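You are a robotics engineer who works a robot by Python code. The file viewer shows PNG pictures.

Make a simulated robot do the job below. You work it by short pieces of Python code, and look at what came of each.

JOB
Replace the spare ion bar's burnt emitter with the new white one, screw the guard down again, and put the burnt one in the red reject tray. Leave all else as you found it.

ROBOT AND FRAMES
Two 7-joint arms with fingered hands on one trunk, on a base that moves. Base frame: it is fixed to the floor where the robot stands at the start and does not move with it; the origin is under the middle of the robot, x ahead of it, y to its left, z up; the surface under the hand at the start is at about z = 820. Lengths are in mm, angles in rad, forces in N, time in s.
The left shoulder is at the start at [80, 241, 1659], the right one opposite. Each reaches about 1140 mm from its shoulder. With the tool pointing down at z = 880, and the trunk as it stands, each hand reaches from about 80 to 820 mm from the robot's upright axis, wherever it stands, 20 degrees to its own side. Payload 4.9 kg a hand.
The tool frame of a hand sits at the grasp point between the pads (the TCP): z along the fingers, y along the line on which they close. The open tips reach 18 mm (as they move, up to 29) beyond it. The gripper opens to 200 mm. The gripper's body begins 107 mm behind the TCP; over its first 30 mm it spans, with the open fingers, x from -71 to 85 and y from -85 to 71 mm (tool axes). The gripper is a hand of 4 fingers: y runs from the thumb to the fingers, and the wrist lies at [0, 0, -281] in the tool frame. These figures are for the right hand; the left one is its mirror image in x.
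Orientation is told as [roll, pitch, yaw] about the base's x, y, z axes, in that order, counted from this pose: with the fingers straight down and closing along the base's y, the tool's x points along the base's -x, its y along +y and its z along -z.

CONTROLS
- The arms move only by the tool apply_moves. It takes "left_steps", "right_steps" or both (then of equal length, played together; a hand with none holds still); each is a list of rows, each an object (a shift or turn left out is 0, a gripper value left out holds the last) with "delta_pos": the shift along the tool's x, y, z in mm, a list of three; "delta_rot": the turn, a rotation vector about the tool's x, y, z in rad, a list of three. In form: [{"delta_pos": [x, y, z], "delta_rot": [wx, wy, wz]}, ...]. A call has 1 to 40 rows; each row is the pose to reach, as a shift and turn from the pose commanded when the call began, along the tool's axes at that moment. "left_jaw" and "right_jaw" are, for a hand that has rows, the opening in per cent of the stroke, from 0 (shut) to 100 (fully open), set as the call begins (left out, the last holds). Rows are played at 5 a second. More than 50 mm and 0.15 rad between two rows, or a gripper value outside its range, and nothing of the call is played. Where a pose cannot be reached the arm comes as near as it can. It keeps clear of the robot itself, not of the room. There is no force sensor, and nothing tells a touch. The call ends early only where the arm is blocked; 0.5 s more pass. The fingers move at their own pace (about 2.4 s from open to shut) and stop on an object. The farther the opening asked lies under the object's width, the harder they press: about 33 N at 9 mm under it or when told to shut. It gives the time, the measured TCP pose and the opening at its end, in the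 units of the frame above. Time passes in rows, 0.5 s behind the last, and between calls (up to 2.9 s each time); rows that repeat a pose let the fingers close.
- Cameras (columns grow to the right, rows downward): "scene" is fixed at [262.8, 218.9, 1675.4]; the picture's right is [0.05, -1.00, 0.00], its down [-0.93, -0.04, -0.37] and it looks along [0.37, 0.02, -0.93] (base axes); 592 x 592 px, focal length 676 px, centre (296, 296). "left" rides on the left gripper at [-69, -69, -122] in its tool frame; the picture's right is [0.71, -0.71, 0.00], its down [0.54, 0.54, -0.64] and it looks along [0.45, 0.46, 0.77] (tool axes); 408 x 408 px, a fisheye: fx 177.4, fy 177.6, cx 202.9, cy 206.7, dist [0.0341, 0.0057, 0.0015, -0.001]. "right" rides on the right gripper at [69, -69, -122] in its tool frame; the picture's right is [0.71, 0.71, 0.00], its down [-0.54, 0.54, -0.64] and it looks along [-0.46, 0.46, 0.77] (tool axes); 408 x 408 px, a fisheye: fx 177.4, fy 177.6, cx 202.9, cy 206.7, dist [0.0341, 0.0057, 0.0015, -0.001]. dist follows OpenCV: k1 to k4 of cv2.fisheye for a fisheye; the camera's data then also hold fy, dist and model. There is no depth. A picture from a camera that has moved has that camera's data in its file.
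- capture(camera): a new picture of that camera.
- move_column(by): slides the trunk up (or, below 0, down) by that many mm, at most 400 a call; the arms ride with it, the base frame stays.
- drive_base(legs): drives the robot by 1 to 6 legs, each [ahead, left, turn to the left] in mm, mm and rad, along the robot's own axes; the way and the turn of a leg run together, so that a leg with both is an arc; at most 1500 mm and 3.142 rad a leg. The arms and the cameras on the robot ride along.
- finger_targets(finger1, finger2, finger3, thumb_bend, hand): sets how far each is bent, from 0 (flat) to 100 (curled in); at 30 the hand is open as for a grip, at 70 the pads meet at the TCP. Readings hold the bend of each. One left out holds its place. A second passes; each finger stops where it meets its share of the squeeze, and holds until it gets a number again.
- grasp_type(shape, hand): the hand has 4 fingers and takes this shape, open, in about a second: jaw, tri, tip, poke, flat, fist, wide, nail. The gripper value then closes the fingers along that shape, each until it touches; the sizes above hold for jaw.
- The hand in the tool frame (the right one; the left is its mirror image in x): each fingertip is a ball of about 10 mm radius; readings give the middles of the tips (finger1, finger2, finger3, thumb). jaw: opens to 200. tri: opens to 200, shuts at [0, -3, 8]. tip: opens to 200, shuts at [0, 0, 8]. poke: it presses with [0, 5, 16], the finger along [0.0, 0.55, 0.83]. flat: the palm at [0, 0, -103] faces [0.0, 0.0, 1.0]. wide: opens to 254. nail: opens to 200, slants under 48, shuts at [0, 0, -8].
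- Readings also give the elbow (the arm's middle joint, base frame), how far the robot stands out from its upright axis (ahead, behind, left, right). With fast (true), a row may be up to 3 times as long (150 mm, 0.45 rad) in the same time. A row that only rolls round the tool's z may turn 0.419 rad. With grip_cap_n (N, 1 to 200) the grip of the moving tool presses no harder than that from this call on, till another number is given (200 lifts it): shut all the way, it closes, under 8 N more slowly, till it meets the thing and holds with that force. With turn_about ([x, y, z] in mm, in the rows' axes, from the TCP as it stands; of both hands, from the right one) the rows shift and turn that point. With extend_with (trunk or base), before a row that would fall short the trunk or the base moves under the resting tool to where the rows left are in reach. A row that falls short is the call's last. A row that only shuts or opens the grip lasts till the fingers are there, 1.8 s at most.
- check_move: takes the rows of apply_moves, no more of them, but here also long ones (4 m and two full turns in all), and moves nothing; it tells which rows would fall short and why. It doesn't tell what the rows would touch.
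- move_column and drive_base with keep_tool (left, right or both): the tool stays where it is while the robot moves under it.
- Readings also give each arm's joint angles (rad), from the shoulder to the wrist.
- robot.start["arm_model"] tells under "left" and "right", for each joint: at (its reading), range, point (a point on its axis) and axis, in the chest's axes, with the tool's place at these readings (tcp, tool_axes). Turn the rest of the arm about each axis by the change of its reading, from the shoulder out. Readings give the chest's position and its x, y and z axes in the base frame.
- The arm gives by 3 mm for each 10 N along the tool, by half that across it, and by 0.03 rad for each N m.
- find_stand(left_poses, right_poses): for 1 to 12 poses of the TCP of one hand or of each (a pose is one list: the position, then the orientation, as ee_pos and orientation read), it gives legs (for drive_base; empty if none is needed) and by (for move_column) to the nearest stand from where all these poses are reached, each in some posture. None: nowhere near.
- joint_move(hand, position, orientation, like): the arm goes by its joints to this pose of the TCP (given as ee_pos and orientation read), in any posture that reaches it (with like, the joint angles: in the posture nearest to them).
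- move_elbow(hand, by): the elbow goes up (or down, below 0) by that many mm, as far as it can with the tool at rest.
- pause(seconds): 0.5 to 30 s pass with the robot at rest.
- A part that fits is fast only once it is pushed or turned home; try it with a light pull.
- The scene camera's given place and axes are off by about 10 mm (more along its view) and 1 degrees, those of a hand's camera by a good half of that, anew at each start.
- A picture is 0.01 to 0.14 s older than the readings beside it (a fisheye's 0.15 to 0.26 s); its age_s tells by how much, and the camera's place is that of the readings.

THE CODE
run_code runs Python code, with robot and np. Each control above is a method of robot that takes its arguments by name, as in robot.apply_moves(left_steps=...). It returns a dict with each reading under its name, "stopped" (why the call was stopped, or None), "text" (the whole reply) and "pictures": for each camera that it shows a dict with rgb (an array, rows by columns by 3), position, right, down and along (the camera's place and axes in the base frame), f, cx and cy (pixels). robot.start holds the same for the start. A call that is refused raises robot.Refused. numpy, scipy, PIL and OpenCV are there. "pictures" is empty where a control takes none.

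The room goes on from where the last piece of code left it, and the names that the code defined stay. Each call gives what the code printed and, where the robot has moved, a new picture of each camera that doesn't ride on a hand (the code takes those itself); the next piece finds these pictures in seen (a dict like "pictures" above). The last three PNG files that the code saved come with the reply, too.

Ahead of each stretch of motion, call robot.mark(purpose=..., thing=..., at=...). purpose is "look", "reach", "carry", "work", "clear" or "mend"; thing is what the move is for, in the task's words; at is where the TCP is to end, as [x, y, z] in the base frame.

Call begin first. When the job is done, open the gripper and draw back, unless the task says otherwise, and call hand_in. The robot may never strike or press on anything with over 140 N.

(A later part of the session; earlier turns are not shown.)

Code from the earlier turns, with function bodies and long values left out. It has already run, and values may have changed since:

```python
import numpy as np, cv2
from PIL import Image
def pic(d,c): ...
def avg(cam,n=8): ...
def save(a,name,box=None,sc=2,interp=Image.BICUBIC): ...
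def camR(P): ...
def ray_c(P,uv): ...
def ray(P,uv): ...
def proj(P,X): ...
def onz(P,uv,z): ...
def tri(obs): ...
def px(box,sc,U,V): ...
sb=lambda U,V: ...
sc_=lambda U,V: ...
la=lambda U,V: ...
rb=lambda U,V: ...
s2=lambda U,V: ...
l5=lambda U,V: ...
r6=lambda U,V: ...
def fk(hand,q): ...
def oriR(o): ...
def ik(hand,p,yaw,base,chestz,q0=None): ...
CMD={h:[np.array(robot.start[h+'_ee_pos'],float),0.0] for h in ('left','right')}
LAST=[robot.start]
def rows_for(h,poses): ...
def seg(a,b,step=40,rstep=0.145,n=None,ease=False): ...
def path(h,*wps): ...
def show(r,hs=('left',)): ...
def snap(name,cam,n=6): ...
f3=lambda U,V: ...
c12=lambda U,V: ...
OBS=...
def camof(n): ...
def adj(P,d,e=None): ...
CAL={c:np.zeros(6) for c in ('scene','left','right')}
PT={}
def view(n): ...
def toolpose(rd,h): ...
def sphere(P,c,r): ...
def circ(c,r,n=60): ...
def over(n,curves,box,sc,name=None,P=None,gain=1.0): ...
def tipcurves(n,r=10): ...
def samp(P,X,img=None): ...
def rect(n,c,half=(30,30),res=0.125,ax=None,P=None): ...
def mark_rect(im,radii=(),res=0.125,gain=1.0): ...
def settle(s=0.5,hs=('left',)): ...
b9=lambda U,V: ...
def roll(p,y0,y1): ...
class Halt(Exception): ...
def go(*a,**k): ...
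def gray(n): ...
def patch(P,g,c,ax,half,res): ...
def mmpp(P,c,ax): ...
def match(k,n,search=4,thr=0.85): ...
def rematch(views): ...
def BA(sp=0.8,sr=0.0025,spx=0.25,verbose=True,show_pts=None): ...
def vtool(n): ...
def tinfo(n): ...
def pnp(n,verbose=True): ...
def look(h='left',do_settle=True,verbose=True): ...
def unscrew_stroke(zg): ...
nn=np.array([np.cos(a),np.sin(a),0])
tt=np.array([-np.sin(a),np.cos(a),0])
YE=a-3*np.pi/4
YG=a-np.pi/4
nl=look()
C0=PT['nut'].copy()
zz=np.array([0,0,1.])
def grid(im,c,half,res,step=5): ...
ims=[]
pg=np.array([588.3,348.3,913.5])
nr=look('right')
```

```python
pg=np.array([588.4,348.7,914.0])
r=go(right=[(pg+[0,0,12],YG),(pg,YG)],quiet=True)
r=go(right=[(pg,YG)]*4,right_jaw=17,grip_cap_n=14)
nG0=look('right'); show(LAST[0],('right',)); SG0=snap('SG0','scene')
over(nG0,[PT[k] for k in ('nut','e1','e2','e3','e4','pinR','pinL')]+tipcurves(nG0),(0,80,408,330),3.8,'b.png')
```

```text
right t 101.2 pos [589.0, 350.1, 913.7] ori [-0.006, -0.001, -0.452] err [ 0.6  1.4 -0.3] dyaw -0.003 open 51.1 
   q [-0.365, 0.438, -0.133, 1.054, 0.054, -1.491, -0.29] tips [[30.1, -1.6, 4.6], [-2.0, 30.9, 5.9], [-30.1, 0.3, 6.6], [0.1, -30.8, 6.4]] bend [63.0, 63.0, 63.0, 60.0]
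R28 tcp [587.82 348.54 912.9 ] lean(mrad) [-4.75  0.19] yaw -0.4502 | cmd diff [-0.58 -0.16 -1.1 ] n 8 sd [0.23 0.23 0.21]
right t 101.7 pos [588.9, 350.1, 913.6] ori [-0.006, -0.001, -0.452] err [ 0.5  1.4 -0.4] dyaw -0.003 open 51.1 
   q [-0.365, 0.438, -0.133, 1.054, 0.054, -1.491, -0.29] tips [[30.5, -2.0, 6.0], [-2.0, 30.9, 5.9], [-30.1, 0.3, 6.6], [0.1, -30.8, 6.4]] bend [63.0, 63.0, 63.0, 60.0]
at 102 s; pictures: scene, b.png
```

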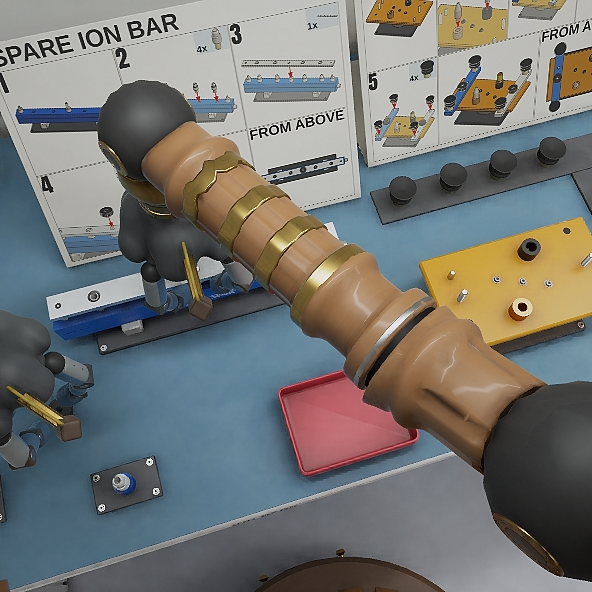

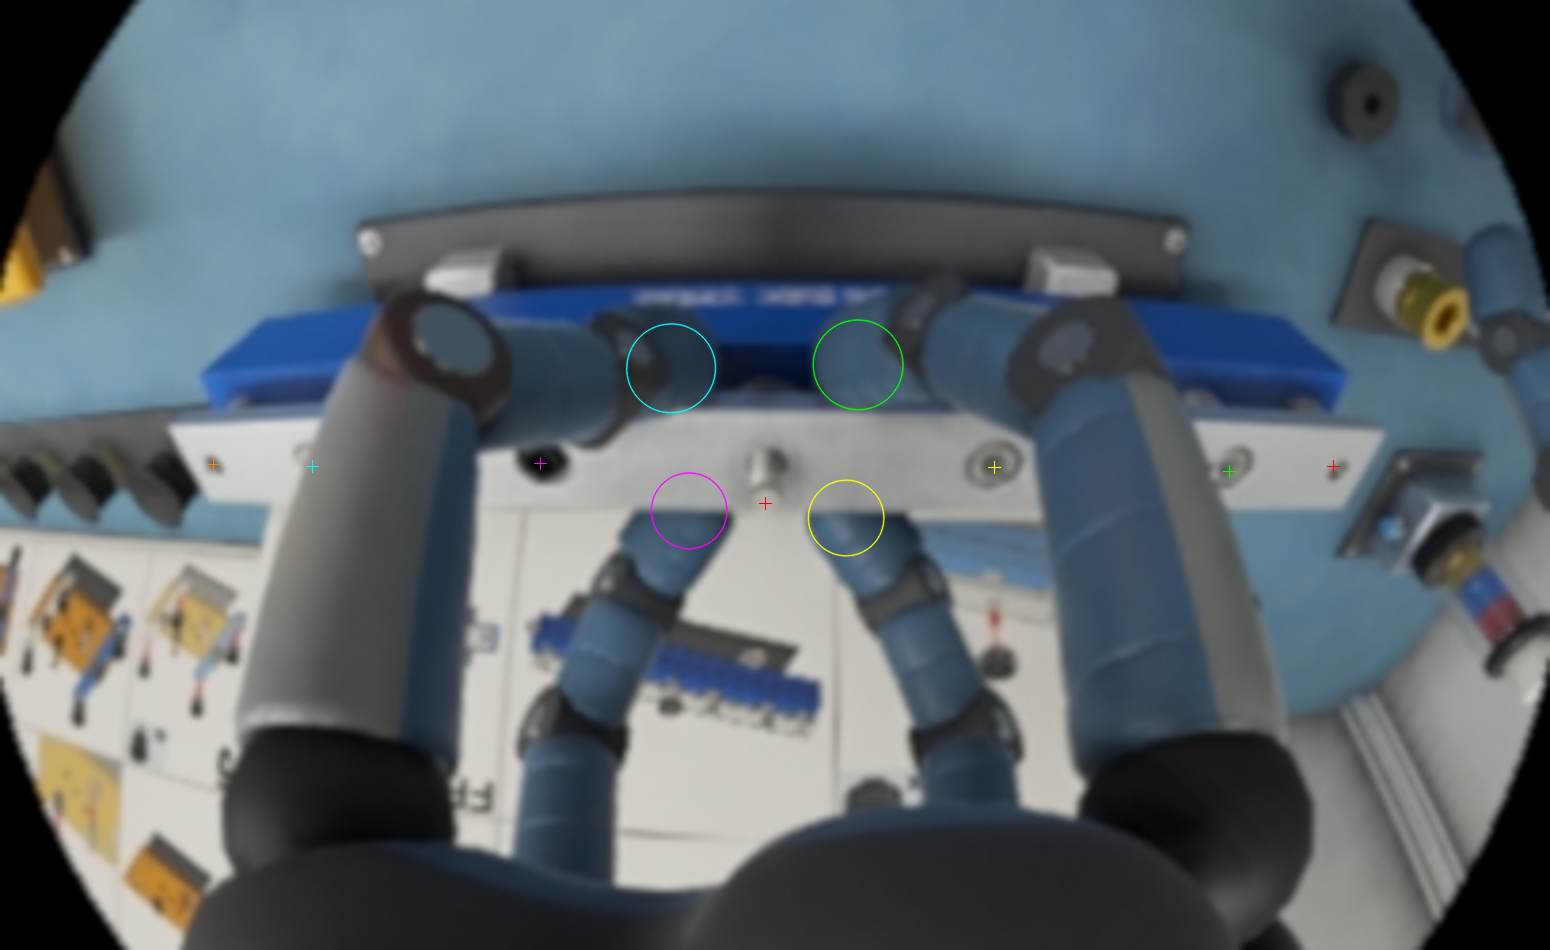

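```python
robot.mark(purpose='carry',thing='guard',at=(pg+[0,0,38]).tolist())
r=go(right=[(pg+[0,0,d],YG) for d in (2,5,9,14)])
nG1=look('right'); SG1=snap('SG1','scene')
Image.fromarray(np.vstack([over(k,[],(0,150,408,260),3.8) for k in (nG0,nG1)])).save('b.png')
Image.fromarray(np.vstack([over(k,[],(30,210,370,350),4) for k in ('SG0','SG1')])).save('a.png')
```

```text
right t 103.6 pos [588.5, 349.0, 928.2] ori [-0.006, -0.001, -0.452] err [0.1 0.3 0.2] dyaw -0.003 open 51.8 
   q [-0.361, 0.433, -0.133, 1.098, 0.054, -1.527, -0.29] tips [[30.0, -1.1, 4.8], [-1.2, 30.2, 6.8], [-30.1, 0.3, 6.6], [0.1, -30.8, 6.4]] bend [63.0, 63.0, 63.0, 60.0]
R29 tcp [588.26 348.42 927.21] lean(mrad) [-4.82 -0.19] yaw -0.4513 | cmd diff [-0.14 -0.28 -0.79] n 9 sd [0.26 0.25 0.28]
at 104 s; pictures: scene, b.png, a.png
```

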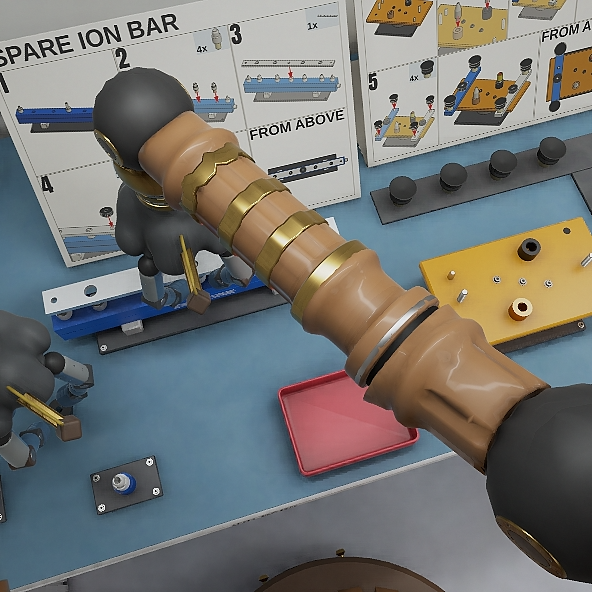

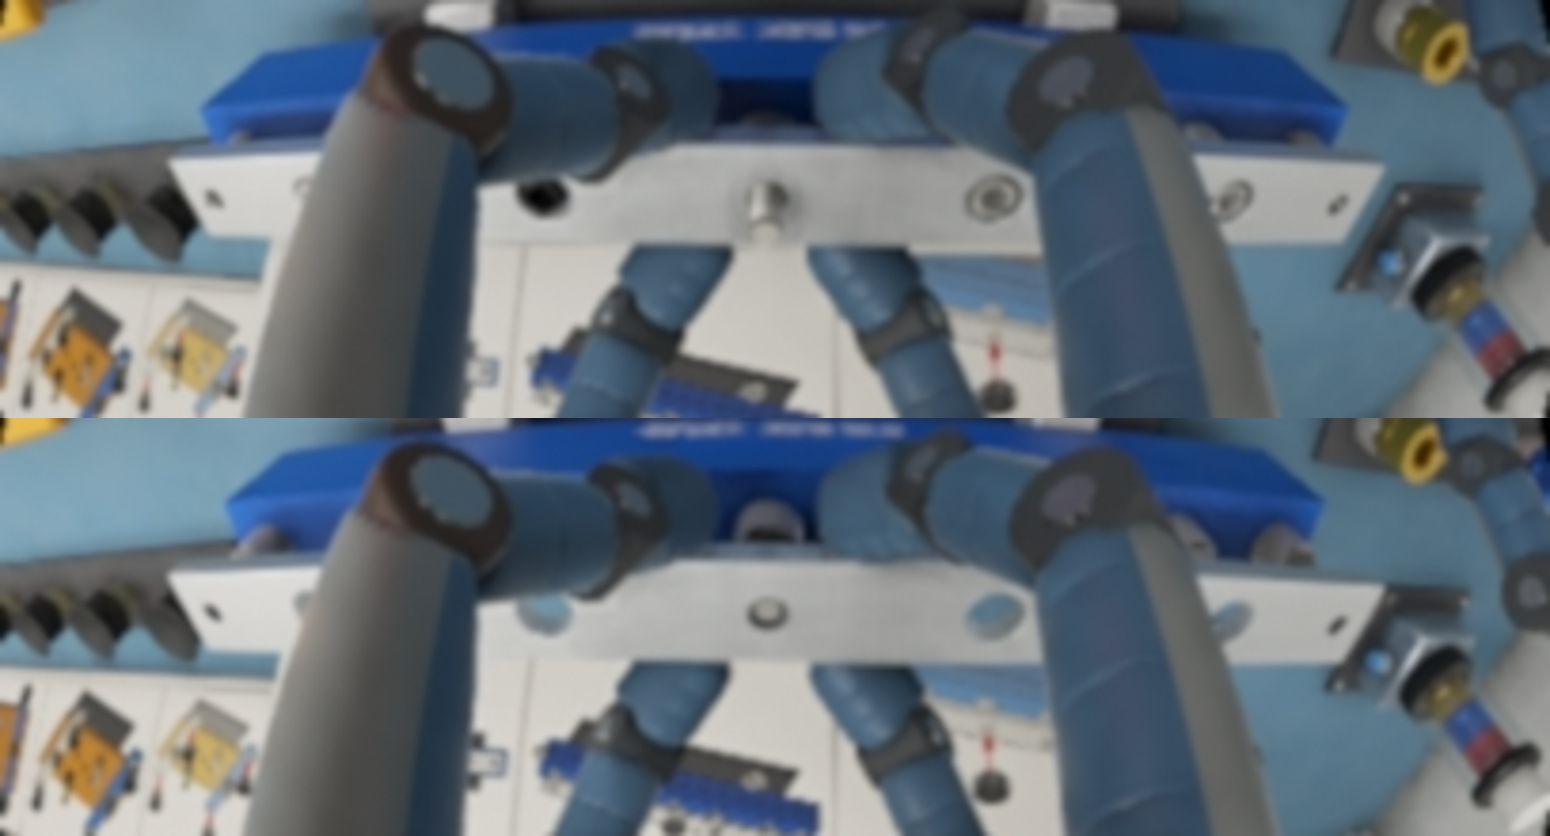

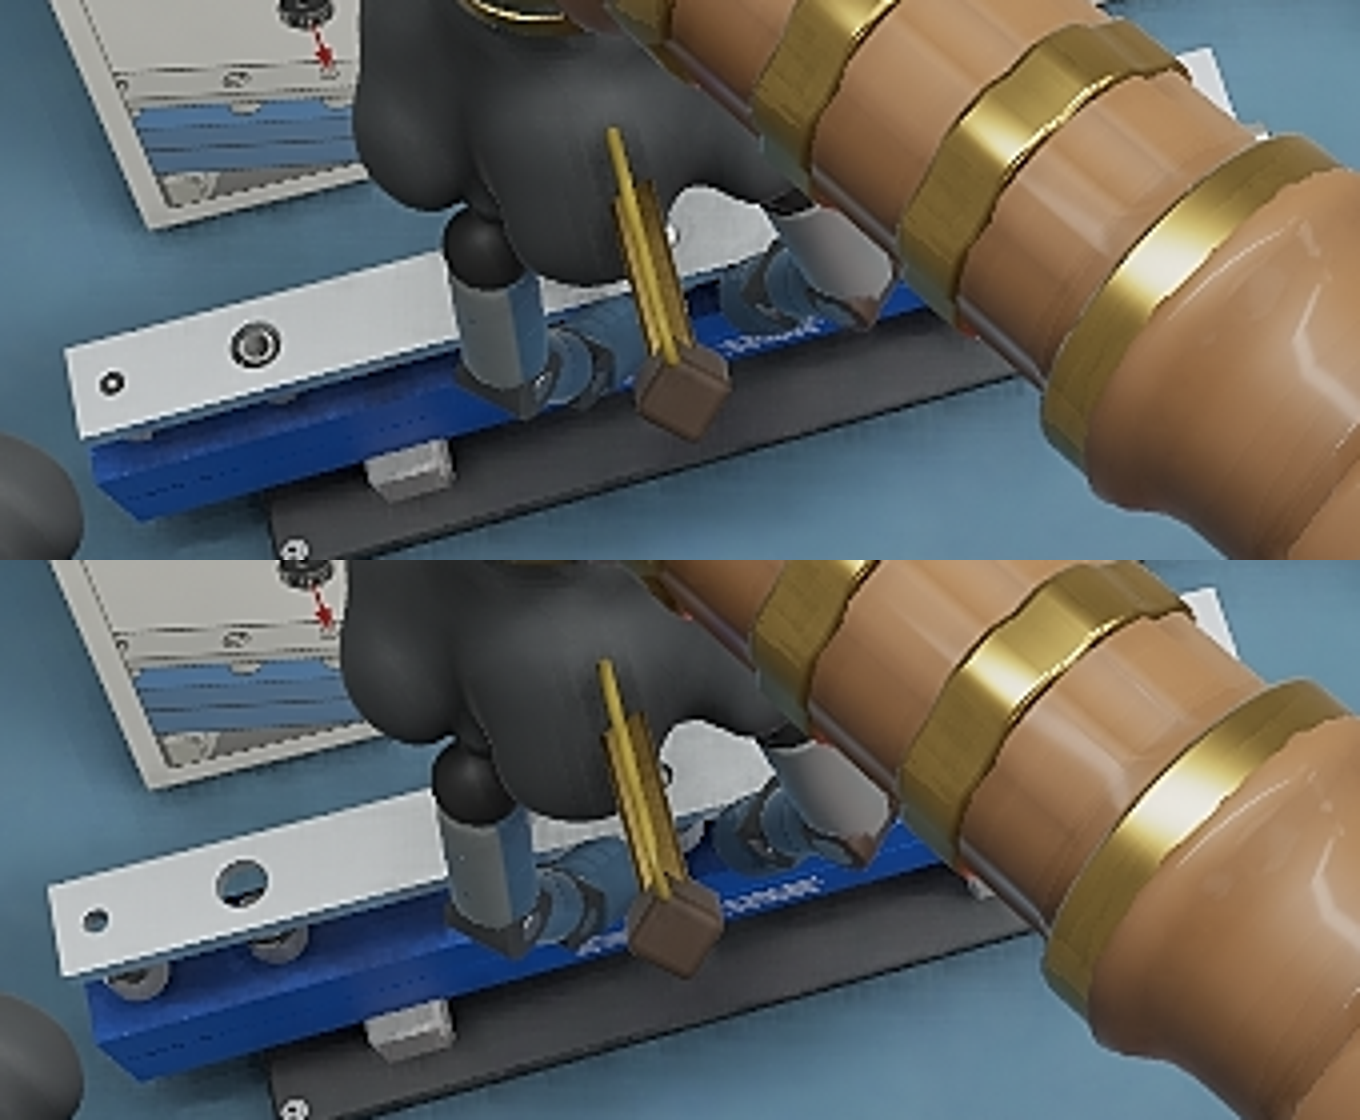

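```python
NT=lambda n_,t_,z_: nn*n_+tt*t_+zz*z_
E3=NT(670.25,79.2,0)
PARK=NT(660,-235,990)
robot.mark(purpose='carry',thing='guard',at=PARK.tolist())
rp=[(pg+[0,0,d],YG) for d in (21,30,42)]+[(NT(670,125,972),YG),(NT(669,100,983),YG)]+seg((NT(669,100,983),YG),(NT(661,-205,990),YG),step=39)+[(NT(660,-226,990),YG),(PARK,YG)]
print(len(rp))
r=go(right=rp[:7],quiet=True) if False else None
l0=(CMD['left'][0].copy(),CMD['left'][1])
lp=[l0]*5+seg(l0,(NT(580,300,955),-1.68),n=3)+seg((NT(580,300,955),-1.68),(NT(640,170,962),YE),n=5)+seg((NT(640,170,962),YE),(NT(670.2,79.2,945),YE),n=4)
for i in range(max(len(lp),len(rp))):
    a_=lp[min(i,len(lp)-1)][0]; b_=rp[min(i,len(rp)-1)][0]; end=b_+tt*180
    print(i,'left-guard end',np.round([(a_-end)@nn,(a_-end)@tt,(a_-end)[2]]),end=' | ')
r=go(left=lp,right=rp,left_jaw=18)
nE0=look(); SE0=snap('SE0','scene')
over(nE0,[E3+zz*914.5,circ(E3+zz*902.5,9)],(0,0,408,408),3,'a.png',gain=1.2)
over(nE0,[E3+zz*914.5,circ(E3+zz*902.5,9),circ(E3+zz*888.5,9)],(150,130,250,230),11,'b.png',gain=1.8)
```

```text
15
0 left-guard end [-106.   33.  -18.] | 1 left-guard end [-106.   33.  -27.] | 2 left-guard end [-106.   33.  -39.] | 3 left-guard end [-106.   43.  -55.] | 4 left-guard end [-105.   68.  -66.] | 5 left-guard end [-98.  90. -54.] | 6 left-guard end [-92. 112. -42.] | 7 left-guard end [-86. 134. -31.] | 8 left-guard end [-73. 146. -30.] | 9 left-guard end [-60. 159. -30.] | 10 left-guard end [-47. 171. -29.] | 11 left-guard end [-34. 183. -29.] | 12 left-guard end [-21. 195. -28.] | 13 left-guard end [-12. 193. -32.] | 14 left-guard end [ -5. 180. -36.] | 15 left-guard end [  3. 157. -41.] | 16 left-guard end [ 10. 134. -45.] | left t 108.6 pos [607.6, 295.4, 945.3] ori [-0.002, 0.0, -2.017] err [ 1.23 -0.83  0.3 ] dyaw 0.002 open 36.5 
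   q [-0.822, 0.463, 0.627, 1.171, -0.267, -1.555, -0.545] tips [[-28.1, 0.1, 7.9], [-0.9, 26.3, 6.9], [26.9, 0.0, 7.4], [0.1, -26.9, 7.8]] bend [63.0, 63.0, 63.0, 63.0]
right t 108.6 pos [698.6, -5.0, 990.9] ori [-0.004, 0.0, -0.452] err [-1.98 -1.31  0.9 ] dyaw -0.003 open 51.9 
   q [0.14, 0.248, 0.04, 1.517, -0.012, -1.765, -0.949] tips [[29.9, -1.4, 6.4], [-0.8, 29.8, 6.3], [-30.1, 0.3, 6.6], [0.1, -30.8, 6.4]] bend [63.0, 63.0, 63.0, 60.0]
L30 tcp [606.73 296.2  944.97] lean(mrad) [ 4.53 -1.43] yaw -2.0154 | cmd diff [ 0.35 -0.03 -0.03] n 7 sd [0.28 0.33 0.33]
at 109 s; pictures: scene, a.png, b.png
```

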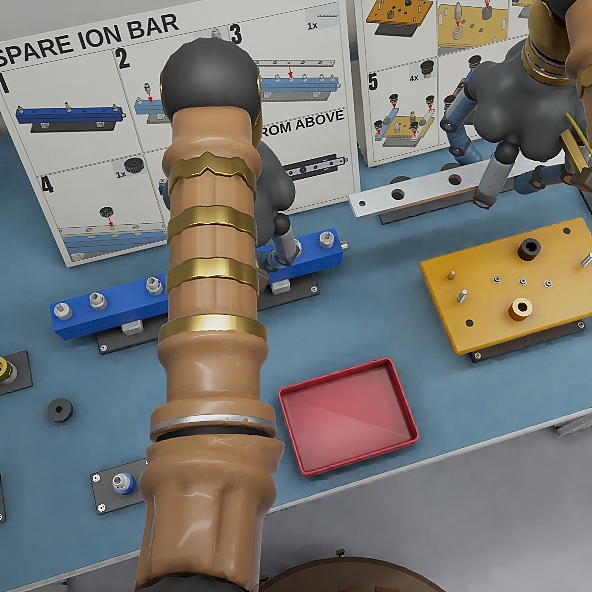

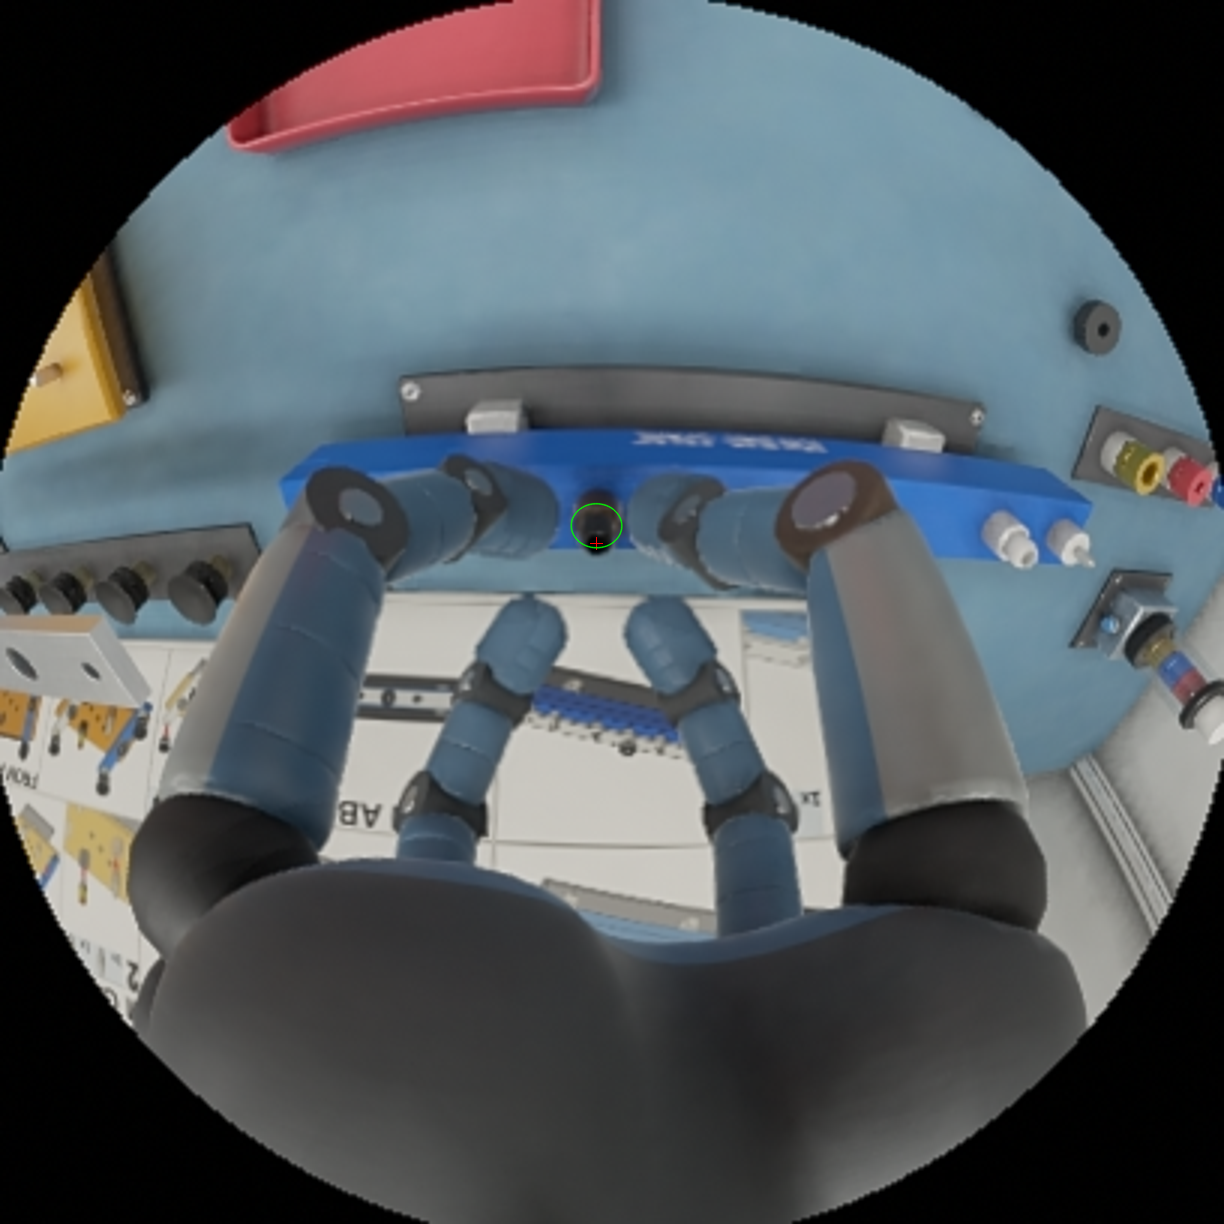

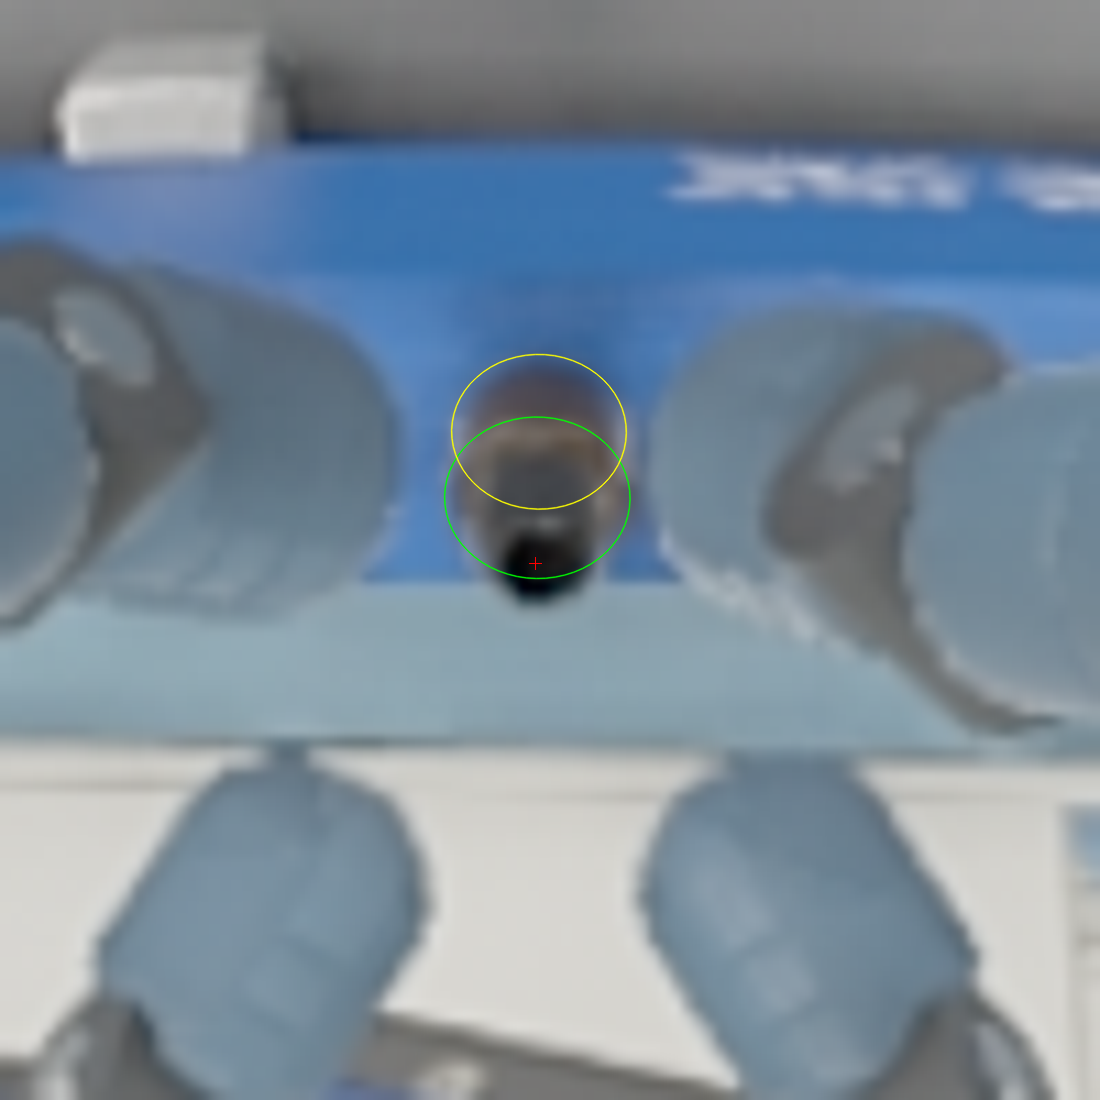

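```python
pe=np.array([606.3,296.2,906.5])
robot.mark(purpose='reach',thing='burnt emitter',at=pe.tolist())
r=go(left=[(pe+[0,0,18],YE),(pe+[0,0,5],YE),(pe,YE)],quiet=True)
nE1=look()
r=go(left=[(pe,YE)]*3,left_jaw=3,grip_cap_n=20)
nE2=look()
Image.fromarray(np.hstack([over(k,[E3+zz*914.5,circ(E3+zz*888.5,9)],(160,150,240,230),9,gain=1.8) for k in (nE1,nE2)])).save('b.png')
```

```text
L31 tcp [606.94 295.42 908.74] lean(mrad) [ 3.   -1.08] yaw -2.0169 | cmd diff [ 0.64 -0.78  2.24] n 7 sd [0.25 0.29 0.32]
left t 111.7 pos [606.5, 295.8, 907.9] ori [-0.002, 0.001, -2.017] err [ 0.2 -0.4  1.4] dyaw 0.002 open 17.6 
   q [-0.792, 0.475, 0.618, 1.058, -0.272, -1.456, -0.534] tips [[-15.4, -0.3, 5.8], [-1.2, 14.5, 5.1], [16.3, 0.6, 7.1], [-0.3, -14.3, 6.6]] bend [69.0, 69.0, 68.0, 66.0]
L32 tcp [606.68 295.56 907.38] lean(mrad) [ 4.36 -2.58] yaw -2.0155 | cmd diff [ 0.38 -0.64  0.88] n 4 sd [0.26 0.3  0.35]
at 112 s; pictures: scene, b.png
```

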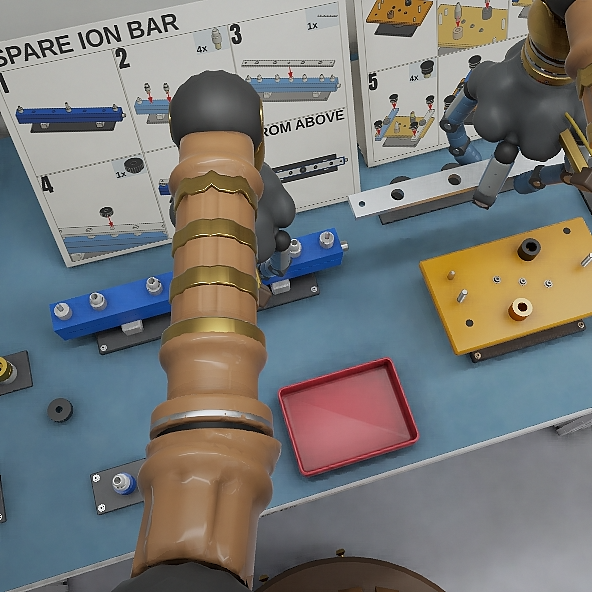

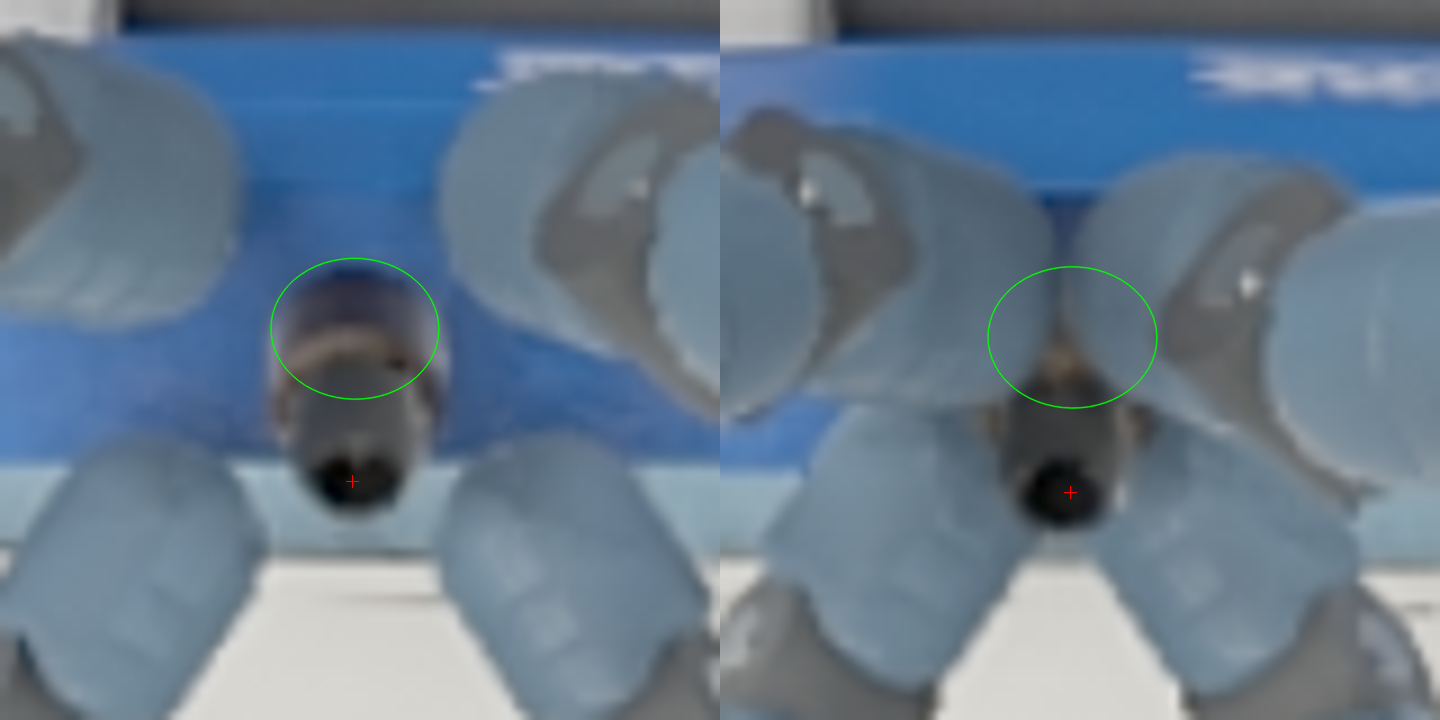

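```python
robot.mark(purpose='work',thing='burnt emitter',at=(pe+[0,0,6]).tolist())
r=go(left=[(pe+[0,0,d],YE) for d in (2,4,6)])
nE3=look()
Image.fromarray(np.hstack([over(k,[E3+zz*914.5,circ(E3+zz*888.5,9)],(160,150,240,230),9,gain=1.8) for k in (nE2,nE3)])).save('b.png')
```

```text
left t 113.1 pos [606.4, 295.8, 912.6] ori [-0.002, 0.0, -2.017] err [ 0.1 -0.4  0.1] dyaw 0.002 open 17.6 
   q [-0.796, 0.473, 0.616, 1.07, -0.269, -1.468, -0.536] tips [[-15.4, -0.3, 5.8], [-1.2, 14.5, 5.1], [16.5, -0.8, 6.9], [0.2, -15.3, 6.9]] bend [69.0, 69.0, 68.0, 66.0]
L33 tcp [606.94 295.9  911.44] lean(mrad) [ 3.56 -1.69] yaw -2.0174 | cmd diff [ 0.64 -0.3  -1.06] n 4 sd [0.27 0.3  0.35]
at 114 s; pictures: scene, b.png
```

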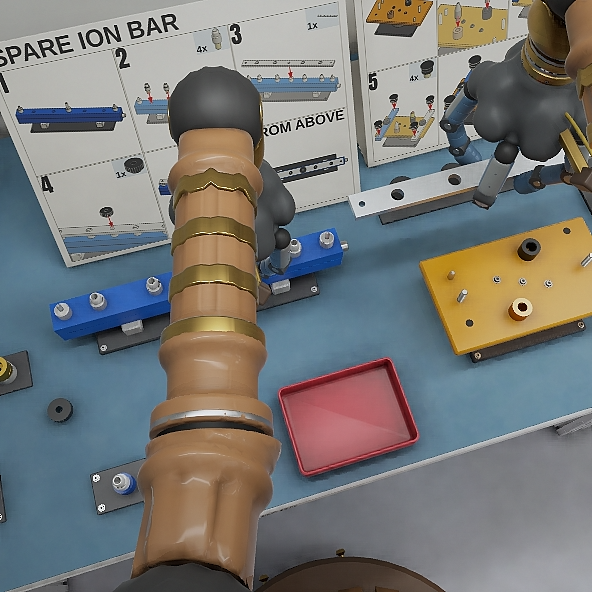

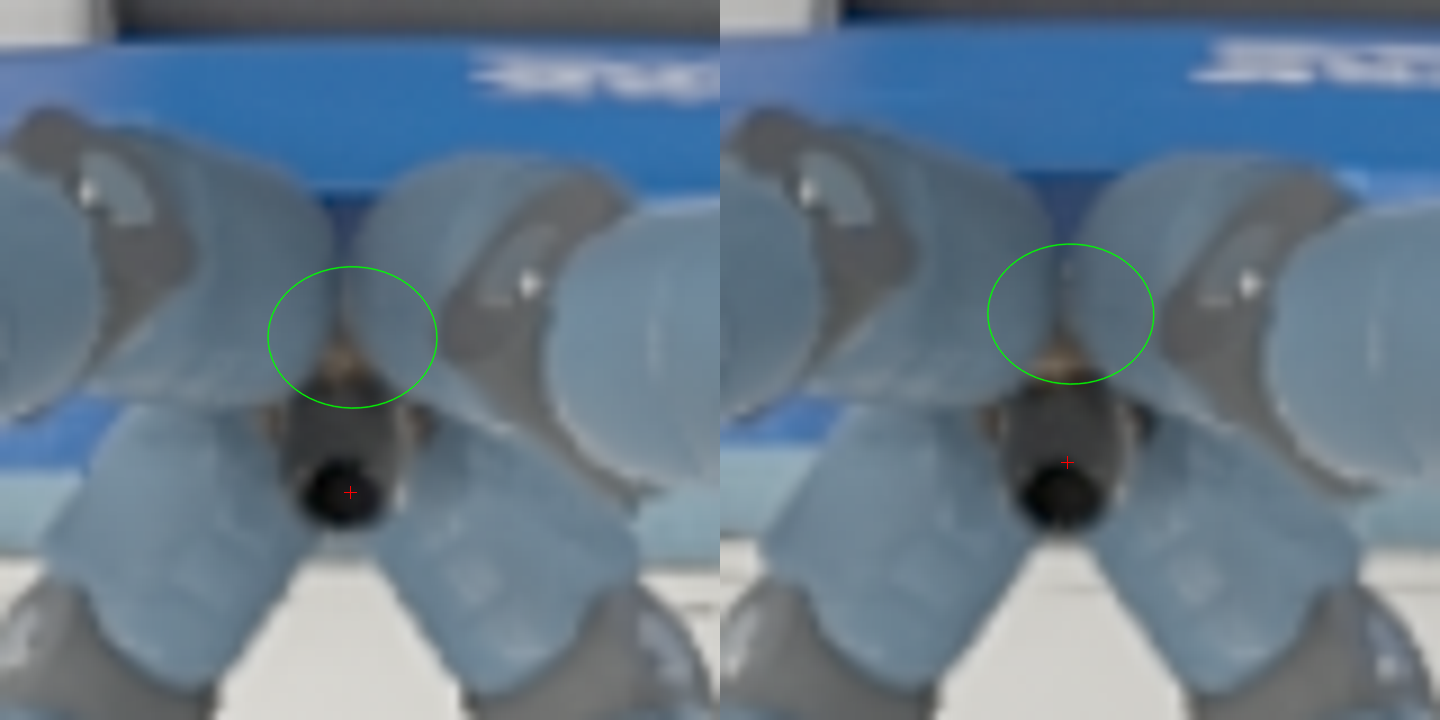

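```python
Sv=view('S0')
tc=np.array([onz(Sv,s2(*uv),845) for uv in ((556,780),(783,711),(840,882),(607,955))]); print(tc, tc@nn, tc@tt); TC=tc.mean(0); print(TC)
pt=np.r_[TC[:2]+tt[:2]*10,857.]
robot.mark(purpose='carry',thing='burnt emitter',at=pt.tolist())
lp=[(pe+[0,0,d],YE) for d in (10,16,25,38)]
lp+=seg(lp[-1],(pe-nn*25+[0,0,48],YE),n=1); lp+=seg(lp[-1],(pt+nn*25+tt*10+[0,0,60],YE),step=40); lp+=[(pt+nn*5+[0,0,38],YE),(pt+[0,0,16],YE),(pt+[0,0,5],YE),(pt,YE)]
r=go(left=lp)
n=look(); ST=snap('ST','scene')
over(n,[np.r_[pt[:2],822]],(0,0,408,408),3,'a.png',gain=1.2)
over('ST',[circ(E3+zz*888.5,9)],(130,220,360,330),6,'b.png')
```

```text
[[460.27 242.89 845.  ]
 [511.16 102.17 845.  ]
 [405.43  68.74 845.  ]
 [356.43 207.09 845.  ]] [514.68 516.2  405.36 404.85] [ 77.14 -72.49 -69.11  77.67]
[433.32 155.22 845.  ]
left t 116.9 pos [430.2, 165.3, 857.6] ori [-0.001, -0.002, -2.016] err [0.18 0.64 0.6 ] dyaw 0.003 open 17.5 
   q [-1.194, 0.096, 0.51, 1.396, -0.047, -1.475, -0.103] tips [[-14.7, -1.0, 6.8], [0.3, 15.3, 5.9], [16.1, -1.1, 6.2], [-0.7, -15.9, 8.0]] bend [69.0, 69.0, 68.0, 66.0]
few matches L34 0
at 117 s; pictures: scene, a.png, b.png
```

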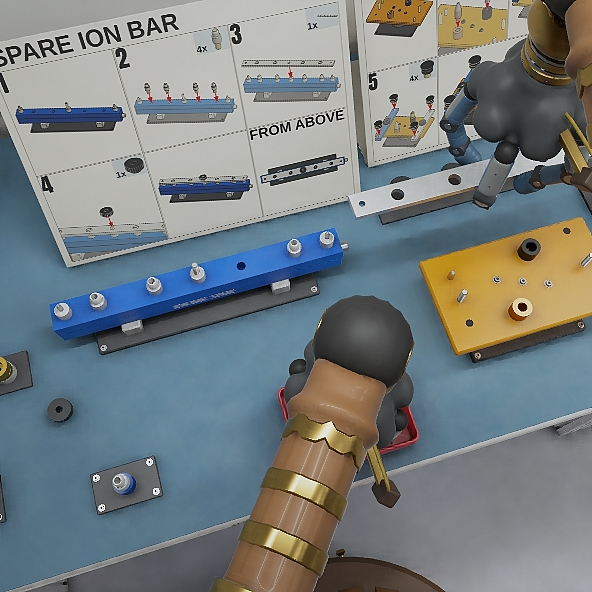

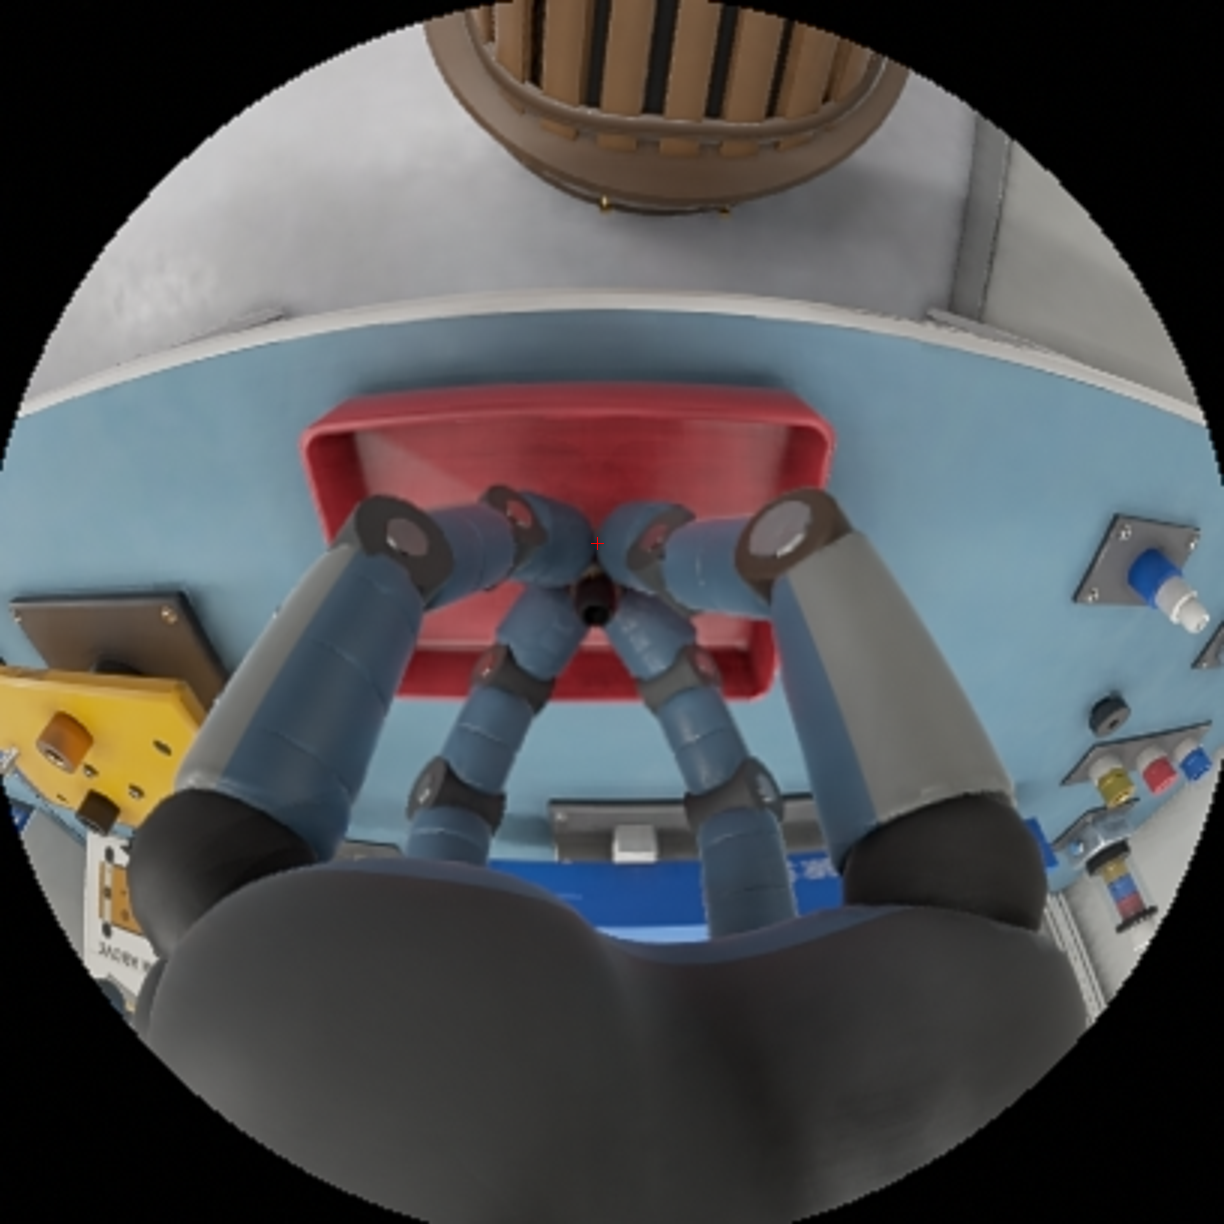

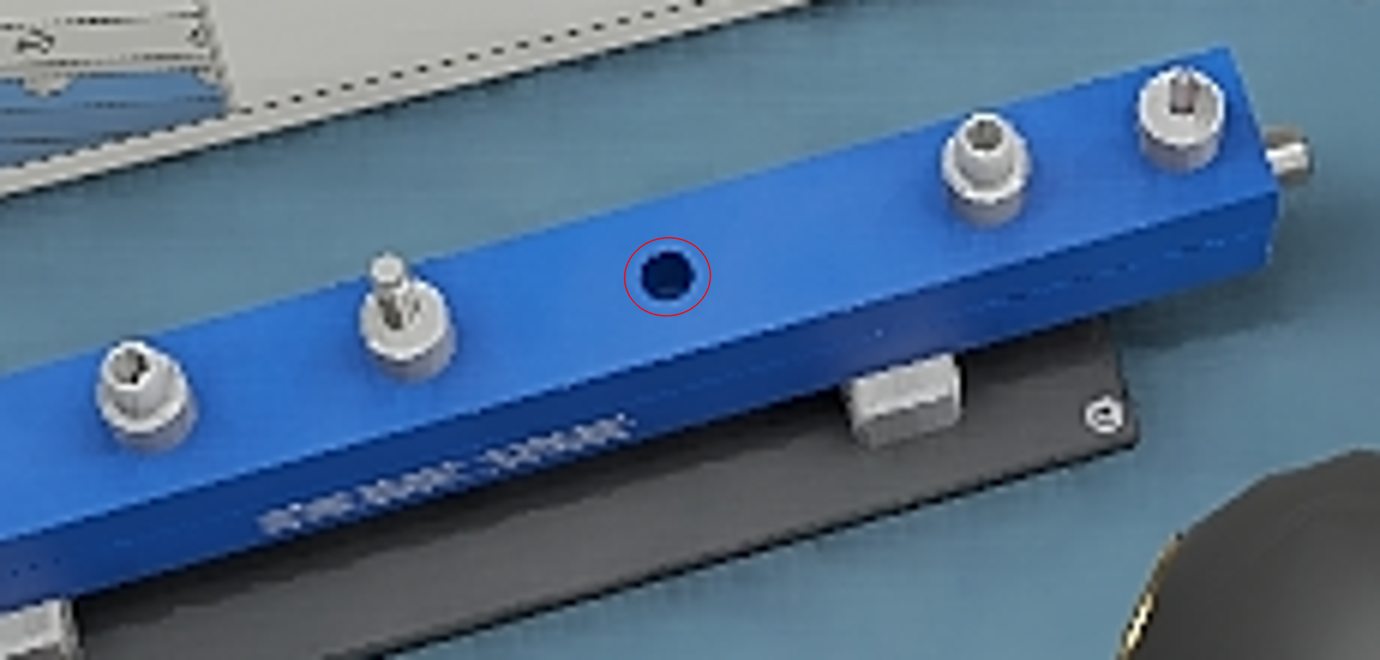

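```python
robot.mark(purpose='clear',thing='burnt emitter',at=(pt+[0,0,45]).tolist())
r=go(left=[(pt-[0,0,2],YE),(pt-[0,0,2],YE)],quiet=True) if False else None
r=go(left=[(pt-[0,0,2],YE),(pt-[0,0,2],YE),(pt+[0,0,8],YE),(pt+[0,0,30],YE)],left_jaw=18,quiet=True)
pw=np.array([340.8,419.5,859.5])
robot.mark(purpose='reach',thing='new white emitter',at=pw.tolist())
r=go(left=path('left',(pt+tt*25+[0,0,52],YE),(pw-tt*20+[0,0,52],YE,dict(step=45)),(pw+[0,0,38],YE)))
nW0=look(); SW=snap('SW','scene')
over(nW0,[PT['new'],circ(np.r_[pw[:2],854.3],9)],(0,0,408,408),3,'a.png',gain=1.2)
over(nW0,[PT['new'],circ(np.r_[pw[:2],854.3],9),circ(np.r_[pw[:2],840.2],9)],(150,130,250,230),11,'b.png',gain=1.1)
```

```text
left t 120.9 pos [341.0, 420.6, 897.5] ori [0.0, -0.002, -2.018] err [0.2 1.1 0. ] dyaw 0.001 open 35.5 
   q [-1.108, -0.284, 0.726, 1.782, 0.188, -1.562, -0.394] tips [[-26.4, 0.2, 8.1], [0.0, 26.8, 8.3], [25.9, 0.0, 7.8], [0.3, -27.0, 8.5]] bend [63.0, 63.0, 63.0, 63.0]
few matches L35 1
at 121 s; pictures: scene, a.png, b.png
```

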